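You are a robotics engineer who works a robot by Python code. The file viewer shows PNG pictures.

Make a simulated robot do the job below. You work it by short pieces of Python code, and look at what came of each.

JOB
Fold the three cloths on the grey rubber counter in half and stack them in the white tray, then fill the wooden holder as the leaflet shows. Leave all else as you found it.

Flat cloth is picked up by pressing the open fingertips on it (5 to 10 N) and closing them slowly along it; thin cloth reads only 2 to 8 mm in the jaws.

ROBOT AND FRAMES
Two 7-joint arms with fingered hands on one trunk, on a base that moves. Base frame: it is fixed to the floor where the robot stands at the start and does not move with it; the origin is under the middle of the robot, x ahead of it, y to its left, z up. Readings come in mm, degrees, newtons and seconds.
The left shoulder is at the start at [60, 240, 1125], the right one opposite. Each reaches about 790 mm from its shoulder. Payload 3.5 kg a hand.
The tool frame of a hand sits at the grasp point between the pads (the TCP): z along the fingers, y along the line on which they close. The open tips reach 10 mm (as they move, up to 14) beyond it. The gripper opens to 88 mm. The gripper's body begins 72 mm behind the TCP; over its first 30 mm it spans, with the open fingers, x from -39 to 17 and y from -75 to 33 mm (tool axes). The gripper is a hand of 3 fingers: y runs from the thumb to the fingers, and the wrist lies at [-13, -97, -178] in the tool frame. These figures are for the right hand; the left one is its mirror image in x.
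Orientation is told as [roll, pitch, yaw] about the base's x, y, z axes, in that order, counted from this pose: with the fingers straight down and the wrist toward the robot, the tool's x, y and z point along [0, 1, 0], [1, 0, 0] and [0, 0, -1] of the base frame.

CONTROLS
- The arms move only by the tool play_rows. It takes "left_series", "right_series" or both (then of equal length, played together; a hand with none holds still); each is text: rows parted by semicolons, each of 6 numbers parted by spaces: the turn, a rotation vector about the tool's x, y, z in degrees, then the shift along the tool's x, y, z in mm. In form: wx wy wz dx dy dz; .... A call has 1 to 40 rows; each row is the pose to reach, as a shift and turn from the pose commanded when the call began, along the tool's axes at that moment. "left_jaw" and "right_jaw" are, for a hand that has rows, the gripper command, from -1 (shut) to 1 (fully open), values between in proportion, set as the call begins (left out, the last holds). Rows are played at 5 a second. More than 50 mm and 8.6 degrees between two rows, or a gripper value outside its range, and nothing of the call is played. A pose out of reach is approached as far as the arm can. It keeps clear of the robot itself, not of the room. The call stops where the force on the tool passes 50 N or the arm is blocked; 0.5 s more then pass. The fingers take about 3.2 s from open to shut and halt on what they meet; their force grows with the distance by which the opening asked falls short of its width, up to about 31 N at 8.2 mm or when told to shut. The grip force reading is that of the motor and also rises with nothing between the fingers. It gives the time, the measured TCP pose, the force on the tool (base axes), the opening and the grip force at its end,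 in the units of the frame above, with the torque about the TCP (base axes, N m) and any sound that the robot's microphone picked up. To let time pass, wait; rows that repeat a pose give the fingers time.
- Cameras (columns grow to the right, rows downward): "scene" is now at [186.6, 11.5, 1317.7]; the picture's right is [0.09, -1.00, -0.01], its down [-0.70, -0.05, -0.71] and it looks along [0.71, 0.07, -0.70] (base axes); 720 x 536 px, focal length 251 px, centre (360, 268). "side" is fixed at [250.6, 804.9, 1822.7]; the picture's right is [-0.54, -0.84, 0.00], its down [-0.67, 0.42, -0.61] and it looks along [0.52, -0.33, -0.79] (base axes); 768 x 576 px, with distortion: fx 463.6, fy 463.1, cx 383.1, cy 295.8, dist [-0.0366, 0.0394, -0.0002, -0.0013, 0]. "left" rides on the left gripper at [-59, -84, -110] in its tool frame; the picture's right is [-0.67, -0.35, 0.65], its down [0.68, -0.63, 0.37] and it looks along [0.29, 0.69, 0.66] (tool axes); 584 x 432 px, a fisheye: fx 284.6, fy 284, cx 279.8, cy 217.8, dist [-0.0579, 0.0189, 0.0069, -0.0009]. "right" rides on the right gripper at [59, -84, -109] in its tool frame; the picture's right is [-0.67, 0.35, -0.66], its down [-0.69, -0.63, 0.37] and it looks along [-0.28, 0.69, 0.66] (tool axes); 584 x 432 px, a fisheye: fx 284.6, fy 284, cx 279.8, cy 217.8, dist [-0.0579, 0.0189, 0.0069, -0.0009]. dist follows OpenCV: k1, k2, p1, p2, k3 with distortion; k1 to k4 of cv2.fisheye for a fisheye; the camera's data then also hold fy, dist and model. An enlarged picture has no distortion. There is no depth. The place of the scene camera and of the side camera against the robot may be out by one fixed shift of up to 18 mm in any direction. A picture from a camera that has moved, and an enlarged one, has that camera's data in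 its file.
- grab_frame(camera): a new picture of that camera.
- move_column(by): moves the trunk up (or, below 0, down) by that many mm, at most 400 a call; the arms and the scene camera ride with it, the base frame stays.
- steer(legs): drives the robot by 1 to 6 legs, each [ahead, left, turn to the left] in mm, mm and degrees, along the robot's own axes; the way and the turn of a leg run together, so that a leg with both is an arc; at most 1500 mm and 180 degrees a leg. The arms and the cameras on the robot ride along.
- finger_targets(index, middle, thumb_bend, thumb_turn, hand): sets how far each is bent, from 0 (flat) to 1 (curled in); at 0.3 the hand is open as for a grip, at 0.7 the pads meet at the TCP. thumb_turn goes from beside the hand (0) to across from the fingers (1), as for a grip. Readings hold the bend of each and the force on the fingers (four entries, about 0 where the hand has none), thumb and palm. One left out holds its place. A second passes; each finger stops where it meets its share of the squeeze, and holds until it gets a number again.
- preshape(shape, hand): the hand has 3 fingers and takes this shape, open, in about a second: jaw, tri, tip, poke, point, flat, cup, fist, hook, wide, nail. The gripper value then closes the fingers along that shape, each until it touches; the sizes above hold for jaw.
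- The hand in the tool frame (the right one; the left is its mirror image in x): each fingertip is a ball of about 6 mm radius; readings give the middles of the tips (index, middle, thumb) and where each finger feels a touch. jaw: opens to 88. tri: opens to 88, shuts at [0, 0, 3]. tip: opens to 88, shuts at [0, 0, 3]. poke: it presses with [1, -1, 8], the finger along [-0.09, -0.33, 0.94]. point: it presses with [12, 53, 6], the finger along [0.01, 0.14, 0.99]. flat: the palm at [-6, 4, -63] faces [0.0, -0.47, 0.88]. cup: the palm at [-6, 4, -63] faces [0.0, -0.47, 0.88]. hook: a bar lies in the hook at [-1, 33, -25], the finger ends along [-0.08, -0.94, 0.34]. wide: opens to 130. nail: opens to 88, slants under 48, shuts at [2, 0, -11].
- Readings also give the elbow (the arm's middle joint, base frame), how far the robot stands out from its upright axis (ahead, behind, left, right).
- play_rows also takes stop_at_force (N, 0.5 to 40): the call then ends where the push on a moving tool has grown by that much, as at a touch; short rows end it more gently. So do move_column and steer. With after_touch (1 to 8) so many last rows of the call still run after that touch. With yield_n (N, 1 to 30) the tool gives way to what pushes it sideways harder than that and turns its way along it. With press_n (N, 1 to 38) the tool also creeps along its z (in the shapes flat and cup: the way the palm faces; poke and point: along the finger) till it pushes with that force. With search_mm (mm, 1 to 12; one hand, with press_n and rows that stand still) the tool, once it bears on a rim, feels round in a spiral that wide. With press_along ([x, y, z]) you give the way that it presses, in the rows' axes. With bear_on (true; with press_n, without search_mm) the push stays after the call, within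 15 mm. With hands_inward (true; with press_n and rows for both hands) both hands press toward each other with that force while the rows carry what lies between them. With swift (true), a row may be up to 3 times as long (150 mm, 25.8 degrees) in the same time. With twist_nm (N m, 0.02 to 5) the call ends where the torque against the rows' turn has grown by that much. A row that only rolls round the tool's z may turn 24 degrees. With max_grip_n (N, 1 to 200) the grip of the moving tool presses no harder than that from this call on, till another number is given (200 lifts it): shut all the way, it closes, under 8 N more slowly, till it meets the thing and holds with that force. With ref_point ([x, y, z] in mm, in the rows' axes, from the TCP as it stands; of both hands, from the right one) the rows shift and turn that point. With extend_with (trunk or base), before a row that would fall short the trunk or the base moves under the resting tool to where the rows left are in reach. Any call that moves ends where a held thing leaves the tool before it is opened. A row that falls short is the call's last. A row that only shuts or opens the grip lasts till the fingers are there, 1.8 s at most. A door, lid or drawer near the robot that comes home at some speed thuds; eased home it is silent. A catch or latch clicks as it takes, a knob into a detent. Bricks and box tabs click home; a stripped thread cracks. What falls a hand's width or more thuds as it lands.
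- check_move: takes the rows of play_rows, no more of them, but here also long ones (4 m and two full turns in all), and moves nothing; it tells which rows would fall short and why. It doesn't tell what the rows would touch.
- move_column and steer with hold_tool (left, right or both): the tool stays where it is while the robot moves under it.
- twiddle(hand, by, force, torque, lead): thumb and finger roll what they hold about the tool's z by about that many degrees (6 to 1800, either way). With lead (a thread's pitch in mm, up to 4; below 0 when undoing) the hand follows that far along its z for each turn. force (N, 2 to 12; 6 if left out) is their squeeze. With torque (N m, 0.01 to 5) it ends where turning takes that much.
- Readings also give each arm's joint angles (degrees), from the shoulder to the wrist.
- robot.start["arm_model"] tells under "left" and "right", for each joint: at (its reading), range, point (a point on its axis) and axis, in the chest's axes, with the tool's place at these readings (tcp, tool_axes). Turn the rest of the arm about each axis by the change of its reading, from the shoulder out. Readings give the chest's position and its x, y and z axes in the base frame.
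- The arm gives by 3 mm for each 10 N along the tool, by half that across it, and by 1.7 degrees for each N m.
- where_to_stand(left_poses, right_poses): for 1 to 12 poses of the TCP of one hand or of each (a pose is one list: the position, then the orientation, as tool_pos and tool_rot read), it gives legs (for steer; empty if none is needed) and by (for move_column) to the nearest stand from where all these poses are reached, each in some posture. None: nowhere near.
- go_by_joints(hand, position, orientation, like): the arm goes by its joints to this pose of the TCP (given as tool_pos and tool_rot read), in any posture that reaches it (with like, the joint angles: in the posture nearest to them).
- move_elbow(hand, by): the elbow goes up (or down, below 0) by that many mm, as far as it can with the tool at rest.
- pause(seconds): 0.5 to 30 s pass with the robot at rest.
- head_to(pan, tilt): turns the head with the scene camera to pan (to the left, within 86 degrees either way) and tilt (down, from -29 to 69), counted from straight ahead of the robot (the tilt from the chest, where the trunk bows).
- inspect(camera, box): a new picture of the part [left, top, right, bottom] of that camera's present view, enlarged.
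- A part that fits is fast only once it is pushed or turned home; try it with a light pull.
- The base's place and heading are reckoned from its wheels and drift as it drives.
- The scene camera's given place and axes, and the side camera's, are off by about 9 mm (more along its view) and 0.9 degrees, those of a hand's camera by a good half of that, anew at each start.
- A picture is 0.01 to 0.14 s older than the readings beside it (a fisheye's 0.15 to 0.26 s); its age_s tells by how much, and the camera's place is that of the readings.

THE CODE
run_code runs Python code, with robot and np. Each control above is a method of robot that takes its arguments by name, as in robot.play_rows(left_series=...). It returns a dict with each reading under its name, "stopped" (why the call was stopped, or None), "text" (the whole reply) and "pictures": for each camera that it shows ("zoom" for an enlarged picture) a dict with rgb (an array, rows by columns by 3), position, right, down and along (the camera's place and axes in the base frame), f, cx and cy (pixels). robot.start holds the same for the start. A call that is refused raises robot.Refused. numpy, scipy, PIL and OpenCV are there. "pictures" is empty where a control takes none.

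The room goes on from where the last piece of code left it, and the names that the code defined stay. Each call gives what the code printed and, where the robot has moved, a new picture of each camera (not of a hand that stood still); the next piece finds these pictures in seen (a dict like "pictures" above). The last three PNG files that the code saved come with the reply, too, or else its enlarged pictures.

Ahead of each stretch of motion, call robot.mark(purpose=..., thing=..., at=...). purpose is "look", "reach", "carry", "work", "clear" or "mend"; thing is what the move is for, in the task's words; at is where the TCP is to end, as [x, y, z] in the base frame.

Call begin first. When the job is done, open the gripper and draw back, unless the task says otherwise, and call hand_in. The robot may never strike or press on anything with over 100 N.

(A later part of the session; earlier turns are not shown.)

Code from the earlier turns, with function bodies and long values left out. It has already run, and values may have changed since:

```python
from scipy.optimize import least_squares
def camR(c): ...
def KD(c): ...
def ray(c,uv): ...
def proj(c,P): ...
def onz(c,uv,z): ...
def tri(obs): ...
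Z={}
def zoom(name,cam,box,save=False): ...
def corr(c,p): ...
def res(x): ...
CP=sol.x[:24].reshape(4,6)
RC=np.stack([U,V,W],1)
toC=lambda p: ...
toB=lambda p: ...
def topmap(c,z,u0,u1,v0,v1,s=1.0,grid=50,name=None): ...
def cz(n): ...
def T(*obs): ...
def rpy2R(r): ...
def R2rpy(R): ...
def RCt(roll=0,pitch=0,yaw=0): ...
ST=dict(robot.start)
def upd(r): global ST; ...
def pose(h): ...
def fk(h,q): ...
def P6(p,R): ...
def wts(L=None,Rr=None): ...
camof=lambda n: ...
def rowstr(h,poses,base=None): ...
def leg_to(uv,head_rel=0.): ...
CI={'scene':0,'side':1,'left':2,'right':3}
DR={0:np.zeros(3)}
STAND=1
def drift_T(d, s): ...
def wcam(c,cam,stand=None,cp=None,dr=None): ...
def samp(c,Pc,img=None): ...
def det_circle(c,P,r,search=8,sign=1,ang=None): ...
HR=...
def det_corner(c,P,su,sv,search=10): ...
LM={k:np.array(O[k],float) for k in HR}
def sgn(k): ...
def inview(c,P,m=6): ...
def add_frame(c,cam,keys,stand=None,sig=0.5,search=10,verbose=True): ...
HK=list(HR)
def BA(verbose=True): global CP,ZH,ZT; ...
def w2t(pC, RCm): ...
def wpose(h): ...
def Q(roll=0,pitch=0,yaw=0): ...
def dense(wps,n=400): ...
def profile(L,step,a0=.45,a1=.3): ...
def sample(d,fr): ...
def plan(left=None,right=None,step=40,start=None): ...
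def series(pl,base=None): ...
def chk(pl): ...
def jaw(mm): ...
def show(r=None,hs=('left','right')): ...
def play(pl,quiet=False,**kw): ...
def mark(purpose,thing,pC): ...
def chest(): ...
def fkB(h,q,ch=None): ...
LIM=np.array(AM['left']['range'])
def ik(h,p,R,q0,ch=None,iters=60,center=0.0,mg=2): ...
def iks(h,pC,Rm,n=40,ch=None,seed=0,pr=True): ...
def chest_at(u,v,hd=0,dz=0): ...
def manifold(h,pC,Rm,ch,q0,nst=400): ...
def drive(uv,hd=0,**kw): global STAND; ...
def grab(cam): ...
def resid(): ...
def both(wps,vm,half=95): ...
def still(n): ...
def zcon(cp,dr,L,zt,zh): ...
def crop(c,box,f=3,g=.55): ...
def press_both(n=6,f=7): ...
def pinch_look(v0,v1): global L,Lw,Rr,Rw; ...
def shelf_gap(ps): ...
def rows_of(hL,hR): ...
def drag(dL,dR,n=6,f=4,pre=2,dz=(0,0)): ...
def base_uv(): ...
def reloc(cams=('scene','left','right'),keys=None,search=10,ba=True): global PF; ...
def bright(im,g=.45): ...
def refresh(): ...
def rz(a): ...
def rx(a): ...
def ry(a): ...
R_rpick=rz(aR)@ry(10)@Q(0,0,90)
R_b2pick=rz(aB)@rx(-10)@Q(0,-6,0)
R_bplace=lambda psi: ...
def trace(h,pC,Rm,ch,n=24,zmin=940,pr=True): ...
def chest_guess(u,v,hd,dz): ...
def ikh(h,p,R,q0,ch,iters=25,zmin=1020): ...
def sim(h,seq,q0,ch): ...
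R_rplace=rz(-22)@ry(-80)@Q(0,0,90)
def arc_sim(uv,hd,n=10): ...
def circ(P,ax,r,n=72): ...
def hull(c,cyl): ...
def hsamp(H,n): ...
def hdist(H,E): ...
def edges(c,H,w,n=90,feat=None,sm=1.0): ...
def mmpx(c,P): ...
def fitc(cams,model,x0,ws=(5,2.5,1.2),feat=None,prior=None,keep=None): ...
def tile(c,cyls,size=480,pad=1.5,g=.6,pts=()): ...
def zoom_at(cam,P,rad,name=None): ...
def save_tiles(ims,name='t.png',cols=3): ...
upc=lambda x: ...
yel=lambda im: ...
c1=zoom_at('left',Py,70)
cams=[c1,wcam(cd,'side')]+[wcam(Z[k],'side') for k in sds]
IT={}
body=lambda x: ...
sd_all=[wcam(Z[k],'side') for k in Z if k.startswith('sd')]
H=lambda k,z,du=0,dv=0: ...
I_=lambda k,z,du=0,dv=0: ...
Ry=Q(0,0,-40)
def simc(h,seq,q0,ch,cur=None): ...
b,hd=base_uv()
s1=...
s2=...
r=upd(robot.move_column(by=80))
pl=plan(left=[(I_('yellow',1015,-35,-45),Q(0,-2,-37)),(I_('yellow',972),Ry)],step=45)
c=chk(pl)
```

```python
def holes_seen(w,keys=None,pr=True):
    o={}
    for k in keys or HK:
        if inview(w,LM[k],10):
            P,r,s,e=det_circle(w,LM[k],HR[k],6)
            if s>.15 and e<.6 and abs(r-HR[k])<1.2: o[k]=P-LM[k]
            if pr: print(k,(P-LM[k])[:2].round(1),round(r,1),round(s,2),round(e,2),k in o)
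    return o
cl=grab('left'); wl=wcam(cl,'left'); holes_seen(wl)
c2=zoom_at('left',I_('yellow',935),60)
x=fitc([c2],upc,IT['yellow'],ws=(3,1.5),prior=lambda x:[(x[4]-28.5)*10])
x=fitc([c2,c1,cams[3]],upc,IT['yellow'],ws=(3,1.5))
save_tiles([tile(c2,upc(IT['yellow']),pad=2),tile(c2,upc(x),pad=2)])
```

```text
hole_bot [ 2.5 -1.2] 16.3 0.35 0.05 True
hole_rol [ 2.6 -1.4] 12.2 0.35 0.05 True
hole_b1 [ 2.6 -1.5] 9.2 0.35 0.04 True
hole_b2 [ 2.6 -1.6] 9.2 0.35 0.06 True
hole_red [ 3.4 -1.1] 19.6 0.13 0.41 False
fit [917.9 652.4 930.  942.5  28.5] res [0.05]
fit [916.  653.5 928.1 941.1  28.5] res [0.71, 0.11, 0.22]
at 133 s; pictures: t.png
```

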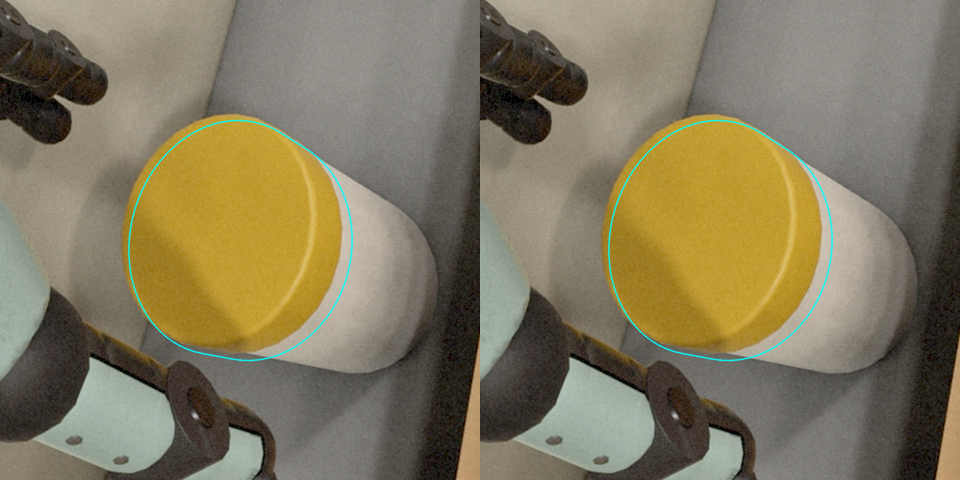

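```python
def loc(w,keys=None,pr=True):
    # shift of the holder (u,v,z) as this camera sees it, from hole centres and radii
    D=[]
    for k in keys or HK:
        if inview(w,LM[k],8):
            P,r,s,e=det_circle(w,LM[k]+OFF,HR[k],5)
            if s>.15 and e<.45 and abs(r-HR[k])<1.0: D.append((k,P,r))
    if not D: print('no holes'); return None
    C=toC(w['position'])
    def f(x):
        o=[]
        for k,P,r in D:
            s=(LM[k][2]+x[2]-C[2])/(P[2]-C[2]); o+=list(((C+s*(P-C))[:2]-LM[k][:2]-x[:2])/.15)+[(r*s-HR0[k])/.15]
        return np.r_[o,(x[2]-OFF[2])/2]
    so=least_squares(f,OFF,loss='soft_l1')
    if pr: print('loc',[d[0][5:] for d in D],so.x.round(1),'rms',np.sqrt(np.mean(so.fun**2)).round(2))
    return so.x
print(HR); HR0=dict(HR); HR0.update(hole_y=29.1,hole_bot=16.05,hole_rol=12.05,hole_b1=9.05,hole_b2=9.05,**{k:20.1 for k in HK if HR[k]>19 and HR[k]<21})
OFF=np.array([2.,-1.2,1.4]); OFF=loc(wl)
mark('reach','yellow-lid jar',(917.3,651.6,939))
play(plan(left=[(np.array([917.3,651.6,939.]),Ry)],step=18))
r=upd(robot.play_rows(left_series=still(1),left_jaw=-1,max_grip_n=14)); show(r,['left'])
```

```text
{'hole_y': 29.3, 'hole_bot': 16, 'hole_rol': 12, 'hole_b1': 9, 'hole_b2': 9, 'hole_blue': 20, 'hole_red': 20, 'hole_green': 20, 'hole_black': 20}
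loc ['bot', 'rol', 'b1', 'b2'] [ 2.5 -1.2  0.7] rms 0.58
stopped: None ["left joints allow a turn about the tool's z of: [30.0, -70.0]"]
left C [917.1 651.5 938.4] rpy [  0.1   0.  -39.9] F [1.9 1.3 0. ] w 77.0 g 0.1 elb [ 617.  890. 1104.] q [59.2, 36.8, -28.0, 52.7, 70.4, -70.0, 19.4]
    tips [[-5.2, 43.4, 4.5], [8.6, 43.9, 3.7], [-0.2, -44.6, 1.6]] ff [0.1, 0.0, 0.1, 0.0, 0.0, 0.0]
base [182.7 715.9] -27.9 chest [ 180.  714. 1211.] t 133.9
stopped: None ["left joints allow a turn about the tool's z of: [30.0, -70.0]"]
left C [917.1 651.5 938.7] rpy [  0.1   0.  -39.8] F [ 1.8  1.3 -0.2] w 48.9 g 14.1 elb [ 617.  890. 1104.] q [59.2, 36.8, -28.0, 52.7, 70.4, -70.0, 19.4]
    tips [[-4.4, 32.0, 3.9], [9.6, 31.1, 2.9], [0.1, -29.2, 2.0]] ff [7.6, 4.7, 0.0, 0.0, 12.6, 0.0]
base [182.7 715.9] -27.9 chest [ 180.  714. 1211.] t 135.8
at 136 s; pictures: scene, left, side
```

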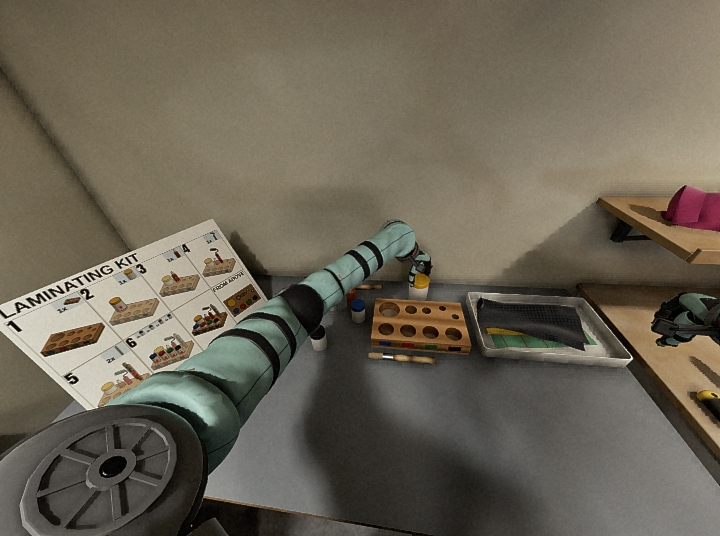

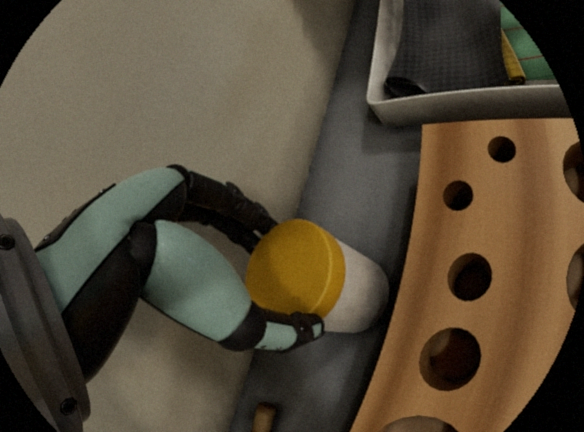

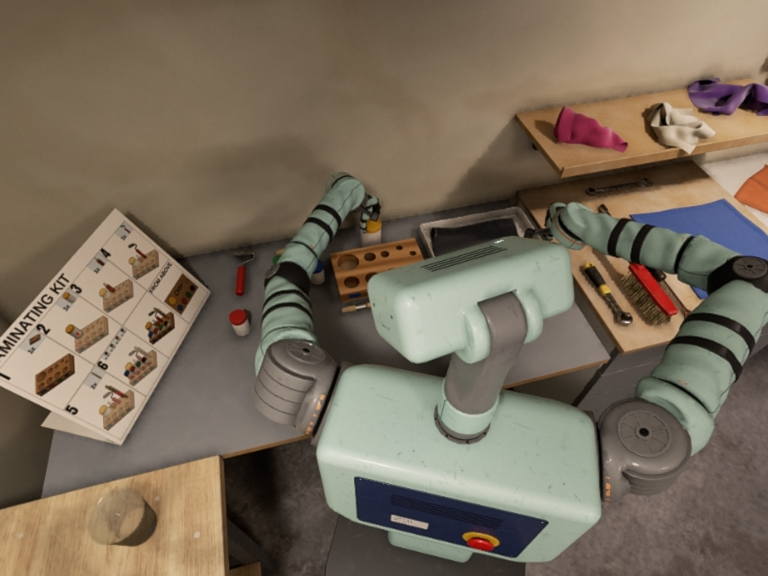

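```python
c3=zoom_at('left',I_('yellow',930),60)
def tipsC(h='left'):
    p,R=wpose(h); return [p+R@np.array(t) for t in ST[h+'_fingertips']]
x=fitc([c3],upc,[917.9,652.4,930,942.5,28.5],ws=(3,1.5),prior=lambda x:[(x[4]-28.5)*10])
c4=zoom_at('scene',I_('yellow',930),60); c5=zoom_at('side',I_('yellow',930),60)
print(np.round(tipsC(),1)); loc(wcam(grab('left'),'left'))
save_tiles([tile(c,upc(x),pad=2,pts=tipsC(),size=600) for c in (c3,c4,c5)])
```

```text
fit [916.6 654.2 748.4 939.4  28.5] res [0.26]
[[938.8 627.6 934.8]
 [947.1 638.9 935.8]
 [894.7 670.3 936.7]]
loc ['bot', 'rol', 'b1', 'b2'] [ 2.8 -0.7  0.3] rms 0.78
at 136 s; pictures: t.png
```

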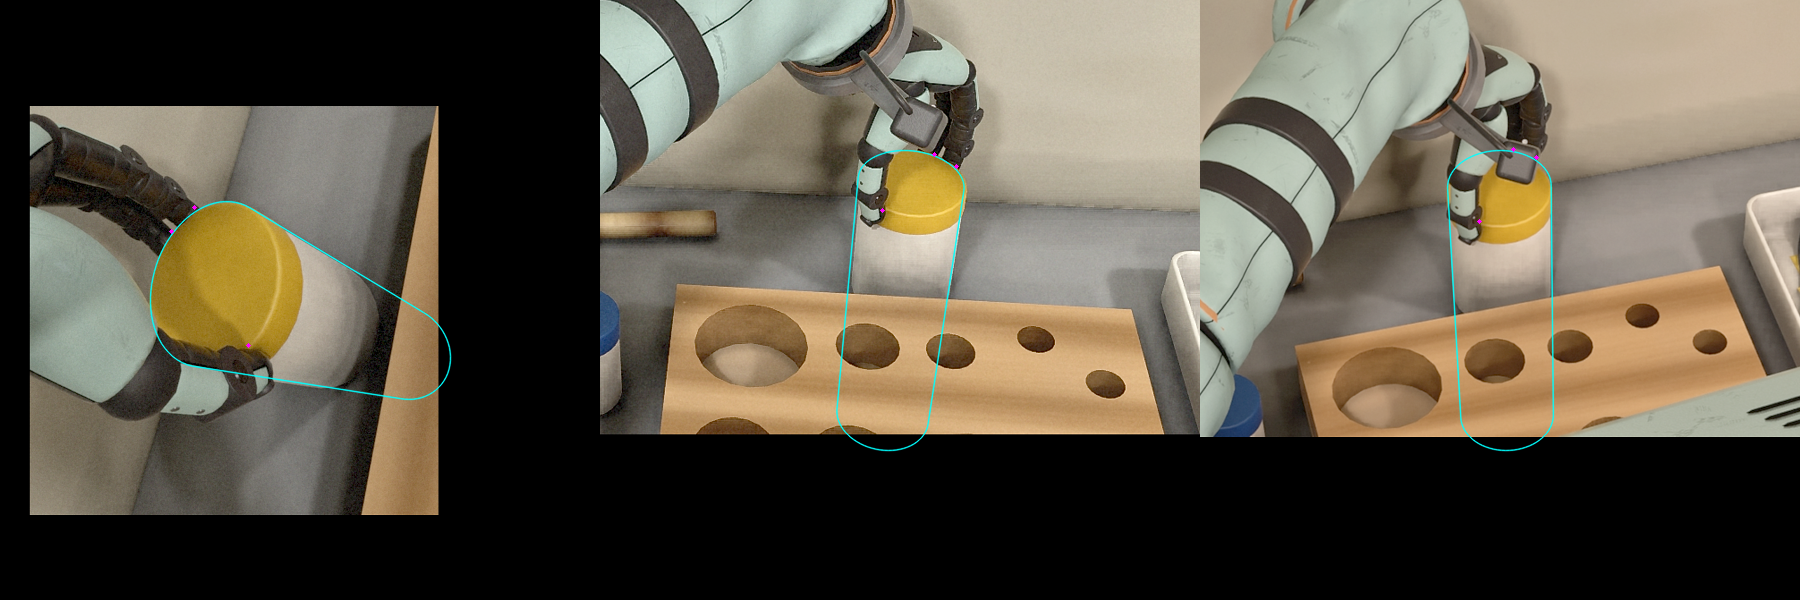

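```python
x=fitc([c3],upc,[917.9,652.4,930,942.5,28.5],ws=(2.5,1.2),feat=yel,prior=lambda x:[(x[4]-28.5)*10,(x[3]-x[2]-12.6)*10])
p,R=wpose('left'); d=x[:2]-p[:2]; print('jar in hand',d)
tgt=H('y',986)+np.r_[OFF[:2]-d,0]
mark('carry','yellow-lid jar',tgt-[0,0,42])
pl=plan(left=[(p+[-2,2,28],Ry),(np.array([897,670,994.]),Ry),(tgt+[18,-17,10],Ry),(tgt,Ry)],step=30)
if 'every row' in chk(pl)['text']: play(pl)
```

```text
fit [917.8 653.3 927.5 940.1  28.5] res [0.44]
jar in hand [0.8  1.86]
CHECK 8 rows: every row is in reach
stopped: None ["left joints allow a turn about the tool's z of: [100.0, -90.0]"]
left C [823.8 737.2 986.5] rpy [  0.1  -0.1 -39.8] F [ 0.9  0.4 -0.8] w 48.3 g 14.0 elb [ 584. 1029. 1100.] q [40.2, 57.8, -22.6, 95.8, 80.0, -83.3, 41.7]
    tips [[-4.4, 32.0, 3.9], [9.2, 31.6, 3.8], [0.1, -29.2, 2.0]] ff [7.5, 5.3, 0.0, 0.0, 12.8, 0.0]
base [182.7 715.9] -27.9 chest [ 179.  715. 1211.] t 137.8
at 138 s; pictures: scene, left, side
```

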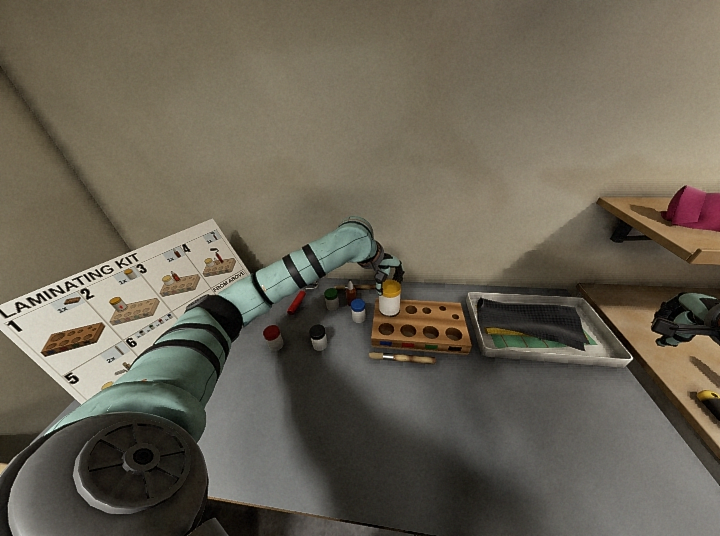

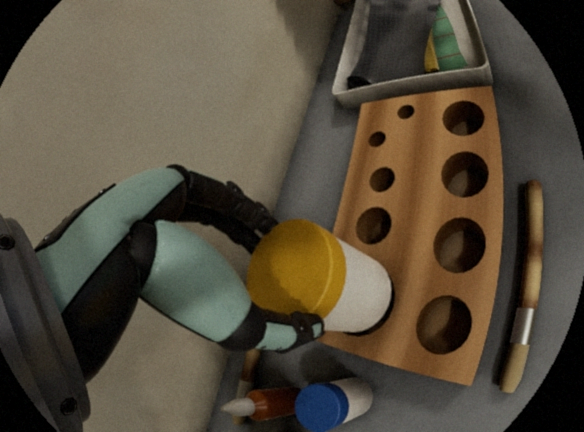

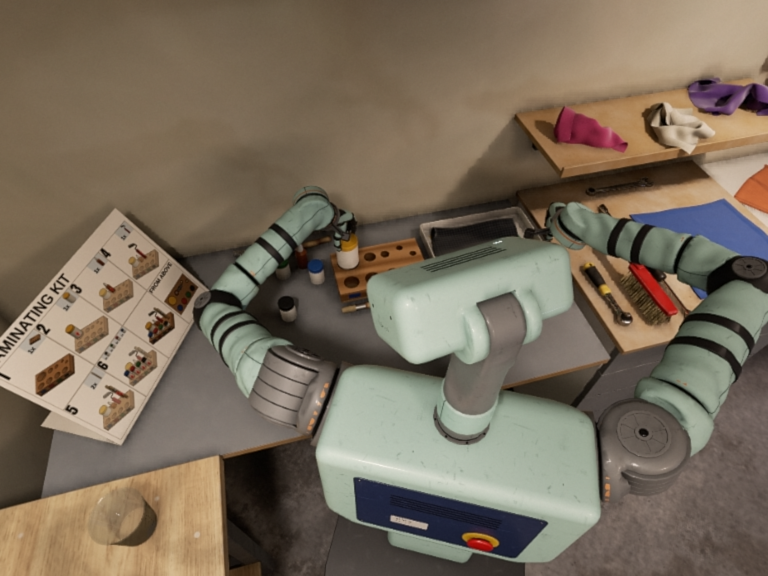

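```python
def loc(w,keys=None,pr=True,off=None,search=5,sz=2):
    off=OFF if off is None else np.array(off,float); D=[]
    for k in keys or HK:
        if inview(w,LM[k],8):
            P,r,s,e=det_circle(w,LM[k]+off,HR[k],search)
            if s>.15 and e<.45 and abs(r-HR[k])<1.0: D.append((k,P,r))
    if not D: print('no holes'); return None
    C=toC(w['position'])
    def f(x):
        o=[]
        for k,P,r in D:
            s=(LM[k][2]+x[2]-C[2])/(P[2]-C[2]); o+=list(((C+s*(P-C))[:2]-LM[k][:2]-x[:2])/.15)+[(r*s-HR0[k])/.3]
        return np.r_[o,(x[2]-off[2])/sz]
    so=least_squares(f,off,loss='soft_l1')
    if pr: print('loc',[d[0][5:] for d in D],so.x.round(1),'rms',np.sqrt(np.mean(so.fun**2)).round(2))
    return so.x
def shifted(w,o):
    d=dict(w); d['position']=w['position']-(toB(np.array(o,float))-toB(np.zeros(3))); return d
HC=np.array([800,660,900.])
def views(P,rad=60,keys=None):
    # enlarged views of P, each shifted so that the holder stands at LM
    global OFF,OFS,OFD
    V={}
    o=loc(wcam(grab('left'),'left'),keys)
    if o is not None: OFF=o
    V['left']=shifted(zoom_at('left',P,rad),OFF)
    o=loc(zoom_at('scene',HC,120),keys,off=OFS,search=7,sz=1)
    if o is not None: OFS=o
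    V['scene']=shifted(zoom_at('scene',P,rad),OFS)
    V['side']=zoom_at('side',P,rad)
    return V
OFS=np.array([5.,0,0]); 
V=views(H('y',930))
loc(zoom_at('side',HC,120),off=[0,0,0],sz=1)
p,R=wpose('left'); p=p-OFF
def jarm(x): # bottom centre, top centre(u,v), body r
    A=np.array(x[:3]); ax=np.array([x[3],x[4],0])+[0,0,78.6]; ax=ax/np.linalg.norm(ax)
    return [(A+ax*1.5,A+ax*65.5,x[5]),(A+ax*65.8,A+ax*78.6,28.5)]
x0=[LM['hole_y'][0],LM['hole_y'][1],p[2]-76,0,0,27.5]
save_tiles([tile(c,jarm(x0)+[(H('y',899.8),H('y',899.81),29.1)],pad=1.3,size=600) for c in V.values()])
```

```text
loc ['bot', 'rol', 'b1', 'b2', 'blue', 'red', 'green', 'black'] [ 0.8  3.  -1.9] rms 0.88
loc ['bot', 'rol', 'b1', 'b2', 'blue', 'red', 'green', 'black'] [ 3.2 -1.9 -0.5] rms 1.0
loc ['bot', 'rol', 'b1', 'b2', 'blue', 'red'] [ 0.7 -0.4 -1.2] rms 1.63
at 138 s; pictures: t.png
```

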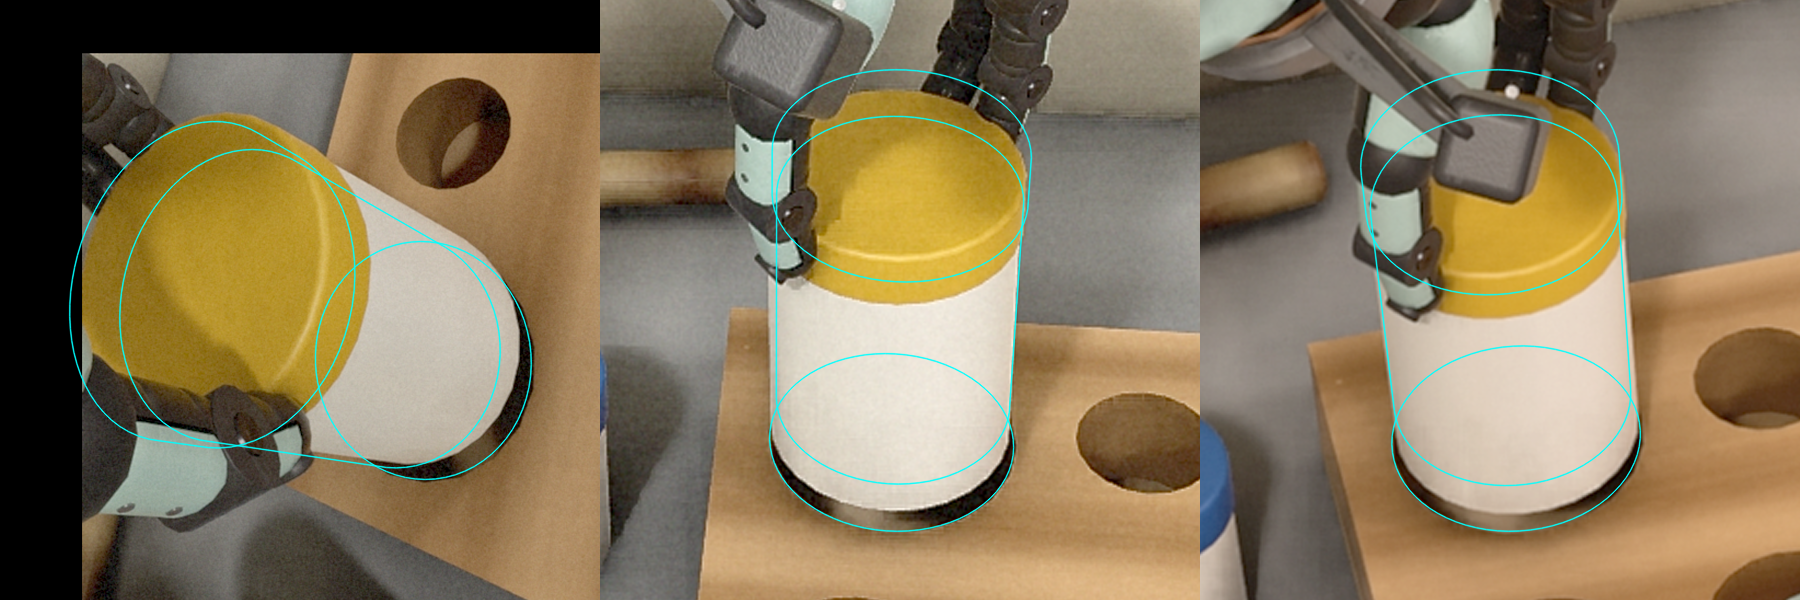

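```python
wht=lambda im: im.min(-1)/255.
x0=[LM['hole_y'][0]-1,LM['hole_y'][1],905,0,0,27.5]
x=fitc(list(V.values()),jarm,x0,ws=(3.5,2,1.2),feat=[wht,yel])
print('bottom-hole',x[:2]-LM['hole_y'][:2],'tcp',wpose('left')[0])
x2=fitc([V['scene'],V['side']],jarm,x,ws=(2,1.2),feat=[wht,yel])
x3=fitc([V['scene'],V['left']],jarm,x,ws=(2,1.2),feat=[wht,yel])
save_tiles([tile(c,jarm(x)+[(H('y',899.8),H('y',899.81),29.1)],pad=1.3,size=600) for c in V.values()])
holes_seen(wcam(grab('left'),'left'))
print(grab('left')['age_s'])
```

```text
fit [812.9 739.8 913.3   0.9   0.6  28. ] res [0.52, 0.59, 0.11, 0.09, 0.1, 0.09]
bottom-hole [-8.95  0.53] tcp [823.76 737.23 986.5 ]
fit [812.7 739.8 913.4   1.    0.6  27.9] res [0.1, 0.09, 0.12, 0.1]
fit [811.8 739.6 914.4   0.8   0.8  27.8] res [0.06, 0.05, 0.59, 0.5]
hole_y [-0.3  2.8] 29.1 0.12 0.37 False
hole_bot [-0.5  3.5] 16.0 0.35 0.1 True
hole_rol [-0.3  4. ] 12.0 0.35 0.07 True
hole_b1 [-0.5  4.3] 9.0 0.35 0.09 True
hole_b2 [-0.1  4.8] 8.9 0.35 0.05 True
hole_blue [0.4 3.1] 20.0 0.35 0.06 True
hole_red [0.5 3.8] 20.0 0.35 0.05 True
hole_green [0.5 4.4] 20.0 0.35 0.08 True
hole_black [0.6 5. ] 19.9 0.35 0.07 True
0.243
at 138 s; pictures: t.png
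```

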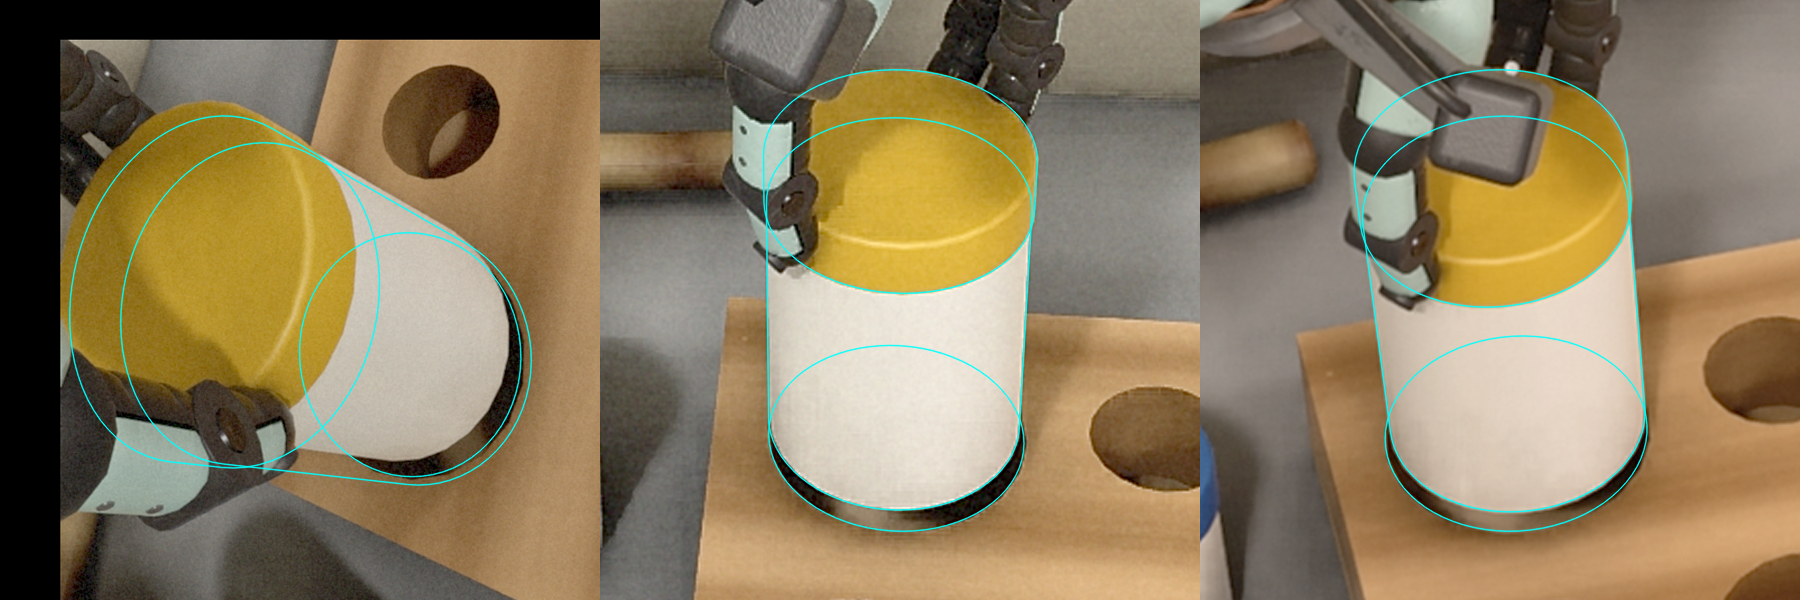

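```python
refresh()
V=views(H('y',930))
p,R=wpose('left'); print('tcp',p,'true',p-OFF)
x0=[LM['hole_y'][0]-1,LM['hole_y'][1],909,0,0,27.9]
x=fitc(list(V.values()),jarm,x0,ws=(4,3,2,1.2),feat=[wht,yel])
print('bottom-hole',x[:2]-LM['hole_y'][:2])
save_tiles([tile(c,jarm(x)+[(H('y',899.8),H('y',899.81),29.1)],pad=1.3,size=600) for c in V.values()])
```

```text
loc ['bot', 'rol', 'b1', 'b2', 'blue', 'red', 'green', 'black'] [ 3.7 -0.1  0.7] rms 1.03
loc ['bot', 'rol', 'b1', 'b2', 'blue', 'red', 'green', 'black'] [ 3.4 -1.9 -0.6] rms 1.0
tcp [823.79 737.14 986.5 ] true [820.04 737.27 985.81]
fit [815.1 739.7 910.6   1.2   0.5  28. ] res [0.31, 0.33, 0.05, 0.21, 0.26, 0.16]
bottom-hole [-6.76  0.42]
at 138 s; pictures: scene, side, t.png
```

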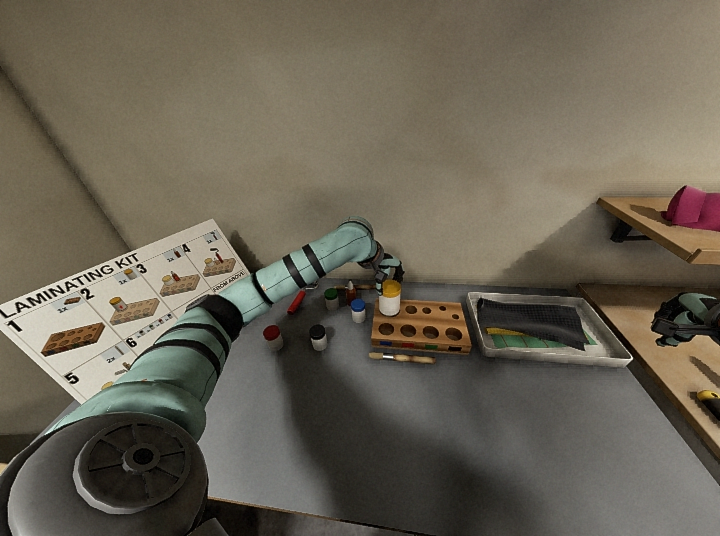

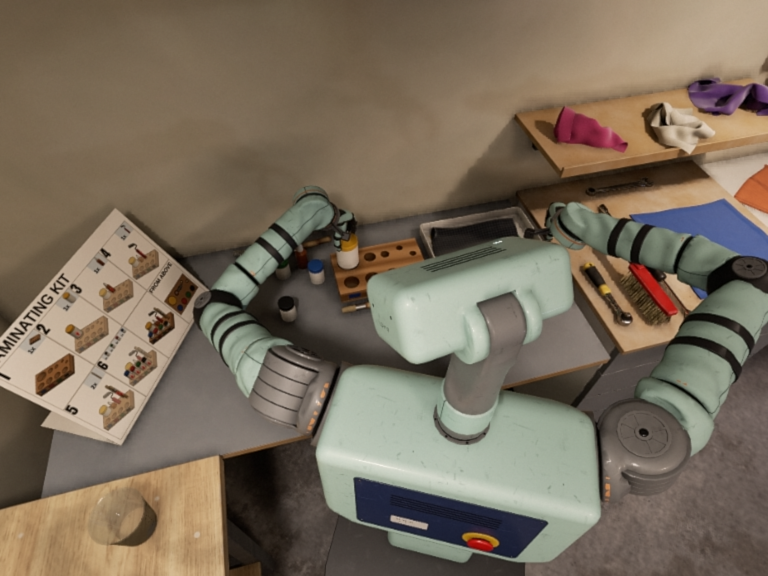

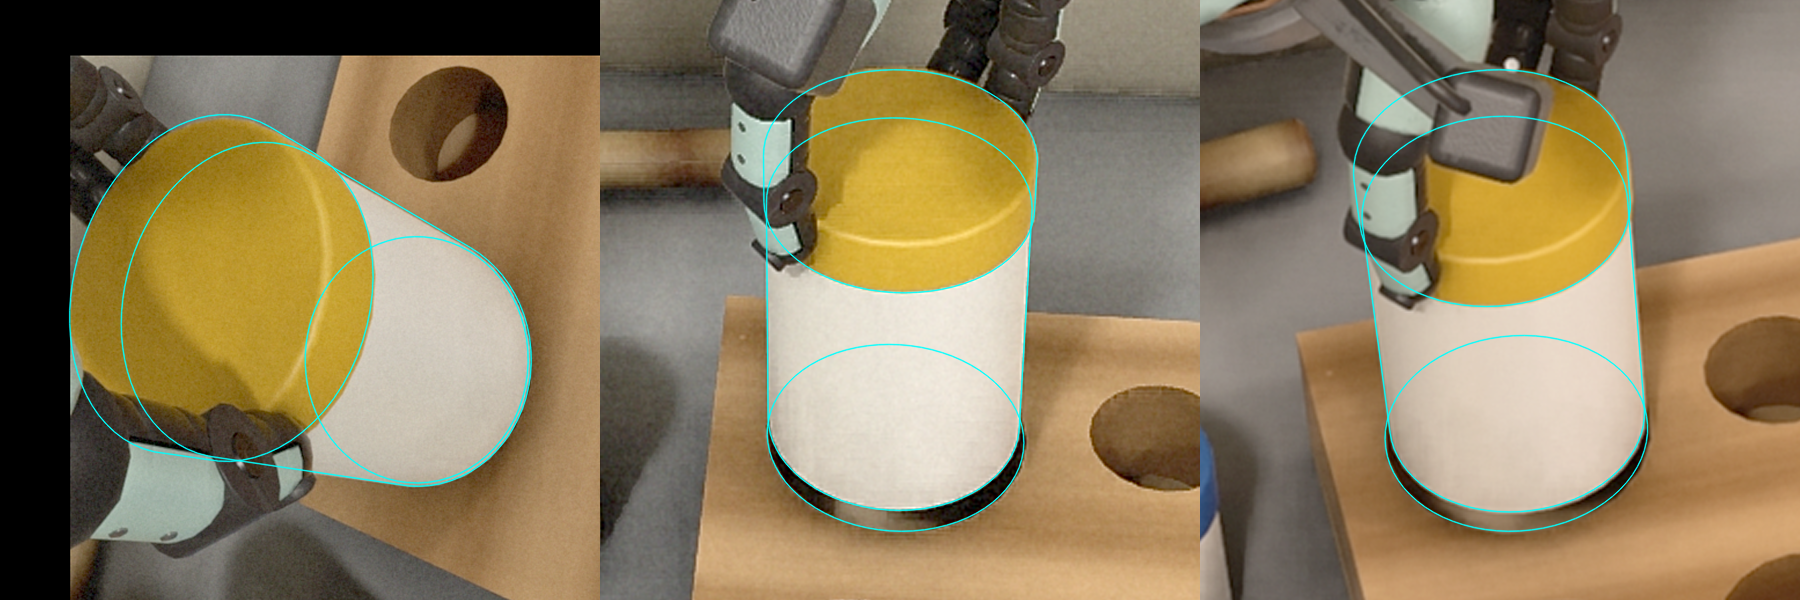

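```python
lid=lambda x:[(np.array([x[0],x[1],x[2]-12.8]),np.array([x[0],x[1],x[2]]),x[3])]
print('pick')
for nm,c in (('left',shifted(c3,[2.8,-.7,.3])),('scene',shifted(c4,OFS)),('side',c5),('left0',c1),('side0',cams[3])):
    fitc([c],lid,[916,653.5,941.1,28.5],ws=(3,2,1.2),feat=yel,prior=lambda x:[(x[2]-941.1)*30])
print('now')
for nm,c in V.items():
    fitc([c],lid,[817,740,988.5,28.5],ws=(3,2,1.2),feat=yel,prior=lambda x:[(x[2]-988.5)*30])
# jar in the hand, then and now
def tool_view(c,pR,size=600):
    p,R=pR; return tile(c,[(p+R@np.array([0,0,-1.]),p+R@np.array([0,0,76.]),28.)],pad=1.3,size=size)
pk=(np.array([917.1,651.5,938.7]),Q(0.1,0,-39.8))
save_tiles([tool_view(c3,pk),tool_view(shifted(V['left'],-OFF),wpose('left'))])
```

```text
pick
fit [911.3 654.6 941.1  27.8] res [0.34]
fit [912.  655.1 941.1  28.8] res [0.08]
fit [917.3 654.1 941.1  29.2] res [0.36]
fit [915.9 653.4 941.1  28.7] res [0.17]
fit [916.7 653.6 941.1  28.6] res [0.1]
now
fit [816.5 740.5 988.5  28.6] res [0.1]
fit [817.7 740.3 988.5  28.6] res [0.08]
fit [817.4 739.8 988.5  28.6] res [0.1]
at 138 s; pictures: t.png
```

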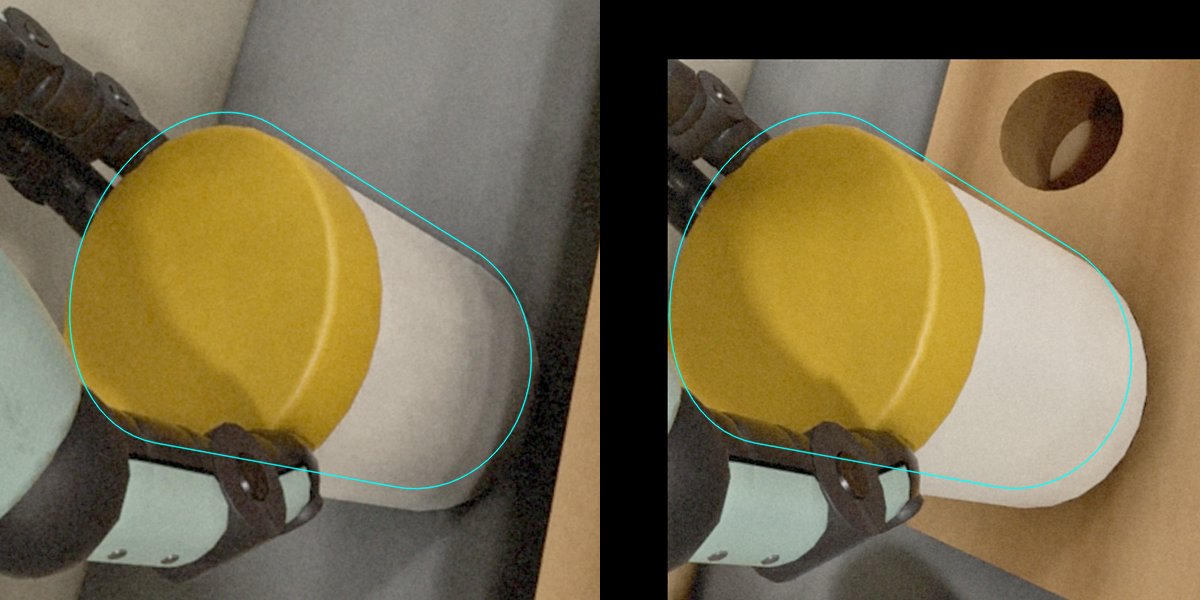

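```python
p,R=wpose('left'); t=p+[5.4,-0.7,0]
ps=[(p+[3,-.4,-1.5],Ry),(t+[0,0,-4],Ry)]+[(t+[0,0,-z],Ry) for z in (9,14,19,24,29,34,38,41,43.5)]
r=play({'left':ps},stop_at_force=6)
print(r['text'])
```

```text
stopped: stopped in row 11 (left hand): the force on the tool changed by as much as was asked; the commanded pose now lies on the row's line, as far along as the tool got ["left joints allow a turn about the tool's z of: [90.0, -100.0]", "stopped in row 11 (left hand): the force on the tool changed by as much as was asked; the commanded pose now lies on the row's line, as far along as the tool got"]
left C [829.  735.3 946.5] rpy [  0.    0.  -39.8] F [ 0.3 -1.5  1.5] w 48.1 g 13.9 elb [ 578. 1023. 1081.] q [37.9, 54.6, -23.8, 92.1, 75.1, -77.9, 37.6]
    tips [[-3.8, 31.6, 2.8], [10.0, 30.0, 3.4], [0.1, -29.2, 2.0]] ff [8.3, 5.9, 0.0, 0.1, 13.5, 0.1]
base [182.7 715.9] -27.9 chest [ 179.  715. 1211.] t 141.2
time: 141.2
left_tool_pos: [1015.6, 448.1, 946.5]
left_tool_rot: [0.0, 0.0, -57.5]
left_wrist_force: [-0.2, -1.5, 1.5]
left_ft_torque: [0.05, -0.07, 0.1]
left_width: 48.1
left_grip_force: 13.9
left_shape: jaw
left_bend: [0.46, 0.48, 0.51, 1.0]
left_finger forces: [8.3, 5.9, 0.0, 0.1, 13.5, 0.1]
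left_fingertips: [[-3.8, 31.6, 2.8], [10.0, 30.0, 3.4], [0.1, -29.2, 2.0]]
left_touch: [[-4.0, 29.3, 4.7], [7.5, 27.4, 3.1], [-0.6, -27.0, 2.7]]
left_joint angles: [37.9, 54.6, -23.8, 92.1, 75.1, -77.9, 37.6]
left_elbow: [860.0, 800.0, 1081.0]
right_tool_pos: [718.3, 65.0, 1059.3]
right_tool_rot: [-0.4, -14.9, -45.4]
right_wrist_force: [0.9, -1.9, -1.7]
right_ft_torque: [0.29, -0.01, -0.07]
right_width: 22.7
right_grip_force: 0.0
right_shape: jaw
right_bend: [0.59, 0.59, 0.6, 1.0]
right_finger forces: [0.0, 0.0, 0.0, 0.0, 0.0, 0.0]
right_fingertips: [[4.9, 17.7, 4.3], [-8.9, 17.4, 4.8], [-0.2, -19.1, 3.4]]
right_joint angles: [98.7, 56.1, -96.6, 95.8, -149.8, 61.6, -112.3]
right_elbow: [336.0, 135.0, 1293.0]
left joints allow a turn about the tool's z of: [90.0, -100.0]
trunk travel left (down, up): [-287.0, 168.0]
robot x, y, heading: [390.6, 627.1, -45.5]
stands out: [670.0, 250.0, 540.0, 460.0]
chest position: [386.9, 627.1, 1211.2]
chest axes: [[0.7027, -0.7071, -0.079], [0.7093, 0.7049, -0.0004], [0.056, -0.0557, 0.9969]]
head pan, tilt: [35.9, 33.0]
stopped in row 11 (left hand): the force on the tool changed by as much as was asked; the commanded pose now lies on the row's line, as far along as the tool got
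at 141 s; pictures: scene, left, side
```

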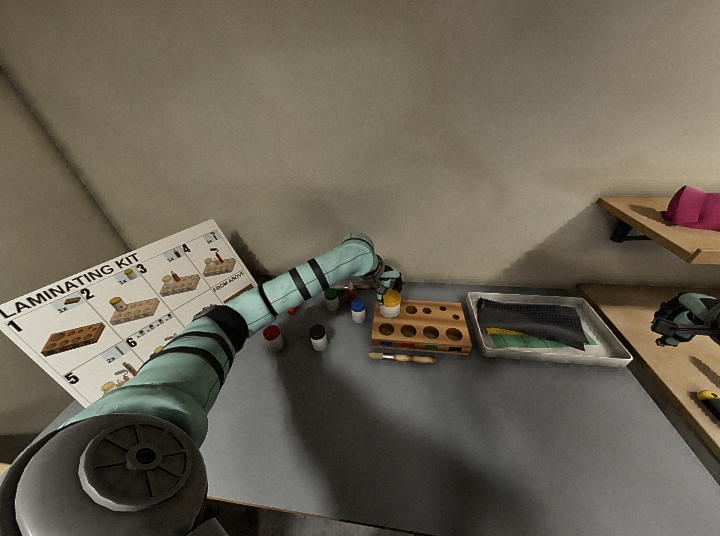

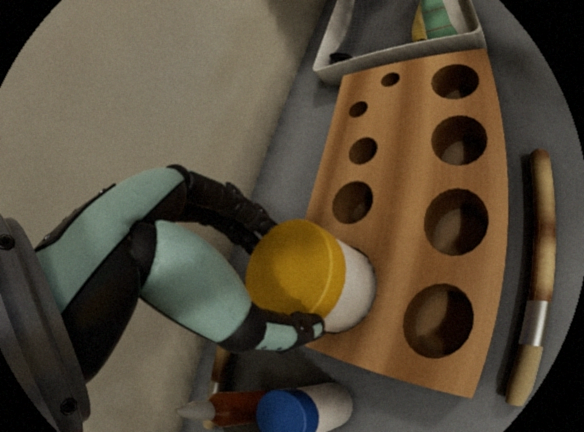

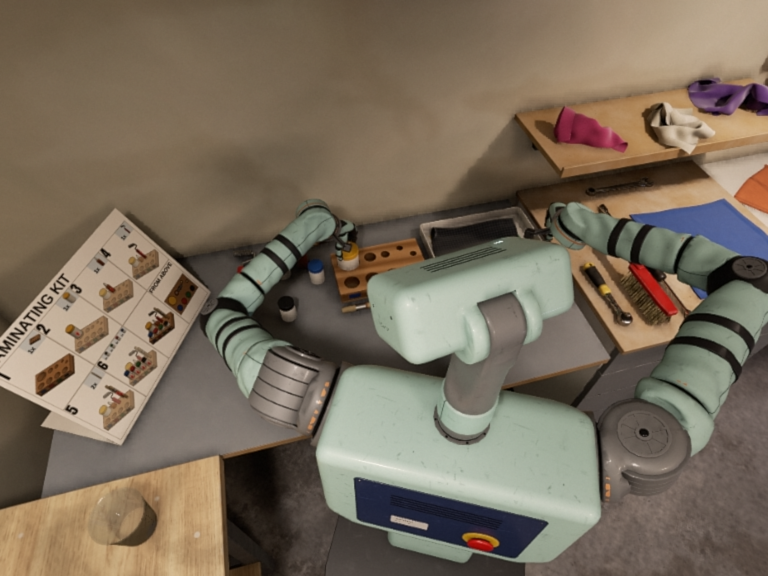

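```python
org=lambda im:(im[...,0]-im[...,2])/(im.sum(-1)+30)
o=loc(wcam(grab('left'),'left')); OFF=o
Pb=np.array([875,857,905.])
cb=[shifted(zoom_at('left',Pb,70),OFF)]+[c for c in sd_all if inview(c,Pb,30)][-1:]+[wcam(Z['sc1'],'scene',0)]
bot=lambda x:[(np.array([x[0],x[1],864.]),np.array([x[0],x[1],x[2]]),x[3])]
noz=lambda x:[(np.array([x[0],x[1],928.]),np.array([x[0],x[1],954.]),7,1.5)]
x=fitc(cb[1:],bot,[875,857,920,14],ws=(3,2,1.2),feat=org)
save_tiles([tile(c,bot(x)+noz(x),pad=1.3,size=600) for c in cb]); IT['bottle']=x
```

```text
loc ['bot', 'rol', 'b1', 'b2', 'blue', 'red', 'green', 'black'] [ 3.  -0.2  0.9] rms 1.14
fit [873.  857.4 916.9  14.5] res [0.18, 0.22]
at 141 s; pictures: t.png
```

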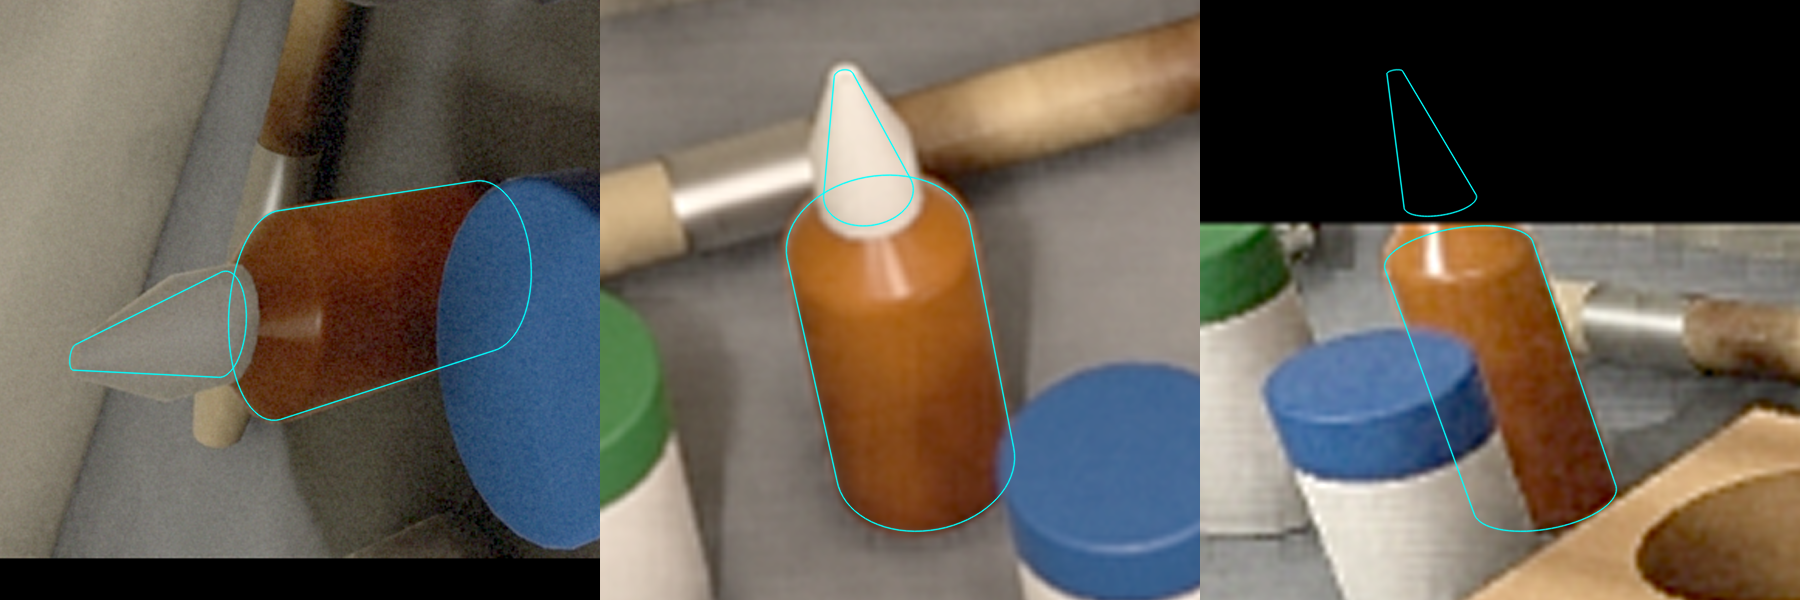

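```python
p,R=wpose('left'); c=zoom_at('left',p,60)
x=fitc([c],lid,[p[0]-3,p[1]+3,p[2]+2,28.55],ws=(3,2,1.2),feat=yel,prior=lambda x:[(x[3]-28.55)*30])
jt=R.T@(x[:3]-p); print('lid top in tool frame by camera',jt)
T=np.array(ST['left_touch']); print(T)
so=least_squares(lambda c:np.hypot(T[:,0]-c[0],T[:,1]-c[1])-28.3,[0,0]); print('by touch',so.x,so.fun)
TT=np.array(ST['left_fingertips']); F=np.array(ST['left_finger forces'])[[0,1,4]]
so2=least_squares(lambda c:np.hypot(TT[:,0]-c[0],TT[:,1]-c[1])-(34.5-c[2]*F**.4),[0,0,1.]); print('by tips',so2.x,so2.fun)
print(CI)
```

```text
fit [824.9 739.3 950.3  28.5] res [0.07]
lid top in tool frame by camera [ 0.43 -5.64 -3.8 ]
[[ -4.   29.3   4.7]
 [  7.5  27.4   3.1]
 [ -0.6 -27.    2.7]]
by touch [-3.01  1.11] [-0.09  0.01 -0.08]
by tips [-1.42  0.84  1.56] [ 0. -0. -0.]
{'scene': 0, 'side': 1, 'left': 2, 'right': 3}
at 141 s; pictures: 339_zoom.png
```

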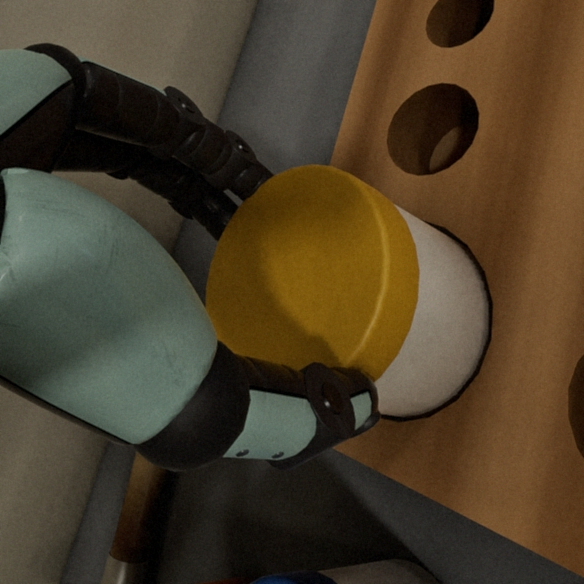

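```python
def toolcam(raw,cam='left',cp=None):
    # camera placed in the tool frame (expressed as if tool frame = C frame)
    d=corr(raw,(CP if cp is None else cp)[CI[cam]]); Rc0=camR(raw)
    Rt=TCAM_R@Rc0.T   # base -> tool
    o=dict(d); o['position']=toB(TCAM_P+Rt@(d['position']-raw['position']))
    for k in ('right','down','along'): o[k]=RC@(Rt@d[k])
    return o
raw=grab('left'); pt,Rt_=pose('left'); TCAM_R=Rt_.T@camR(raw); TCAM_P=Rt_.T@(raw['position']-pt); print(TCAM_R.round(3),TCAM_P.round(2), toB(np.zeros(3)))
def balls(c,tips,size=700,r=6.,hw=None,g=.4):
    C=toC(c['position']); cy=[]
    for t in tips:
        t=np.array(t,float); a=(t-C)/np.linalg.norm(t-C); cy.append((t,t+a*.01,r))
    return tile(c,cy,size=size,pad=1.4,g=g)
save_tiles([balls(toolcam(c2['raw'][0]),[[-5.2,43.4,4.5],[8.6,43.9,3.7],[-0.2,-44.6,1.6]]),balls(toolcam(Z['tr2']),[[-5.4,17.1,3.2],[9.2,17.7,2.9],[0.6,-18.9,2.1]]),balls(toolcam(c['raw'][0]),TT)])
```

```text
[[-0.67  0.69  0.28]
 [-0.35 -0.63  0.7 ]
 [ 0.66  0.36  0.66]] [ -58.68  -84.33 -109.8 ] [0. 0. 0.]
at 141 s; pictures: none, as the robot has not moved
```

```python
ims=[balls(toolcam(c2['raw'][0]),[[-5.2,43.4,4.5],[8.6,43.9,3.7],[-0.2,-44.6,1.6]],size=600),balls(toolcam(Z['tr2']),[[-5.4,17.1,3.2],[9.2,17.7,2.9],[0.6,-18.9,2.1]],size=600),balls(toolcam(c['raw'][0]),TT,size=600)]
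print([i.shape for i in ims]); save_tiles(ims,'tips.png')
```

```text
[(600, 600, 3), (600, 600, 3), (600, 600, 3)]
at 141 s; pictures: tips.png
```

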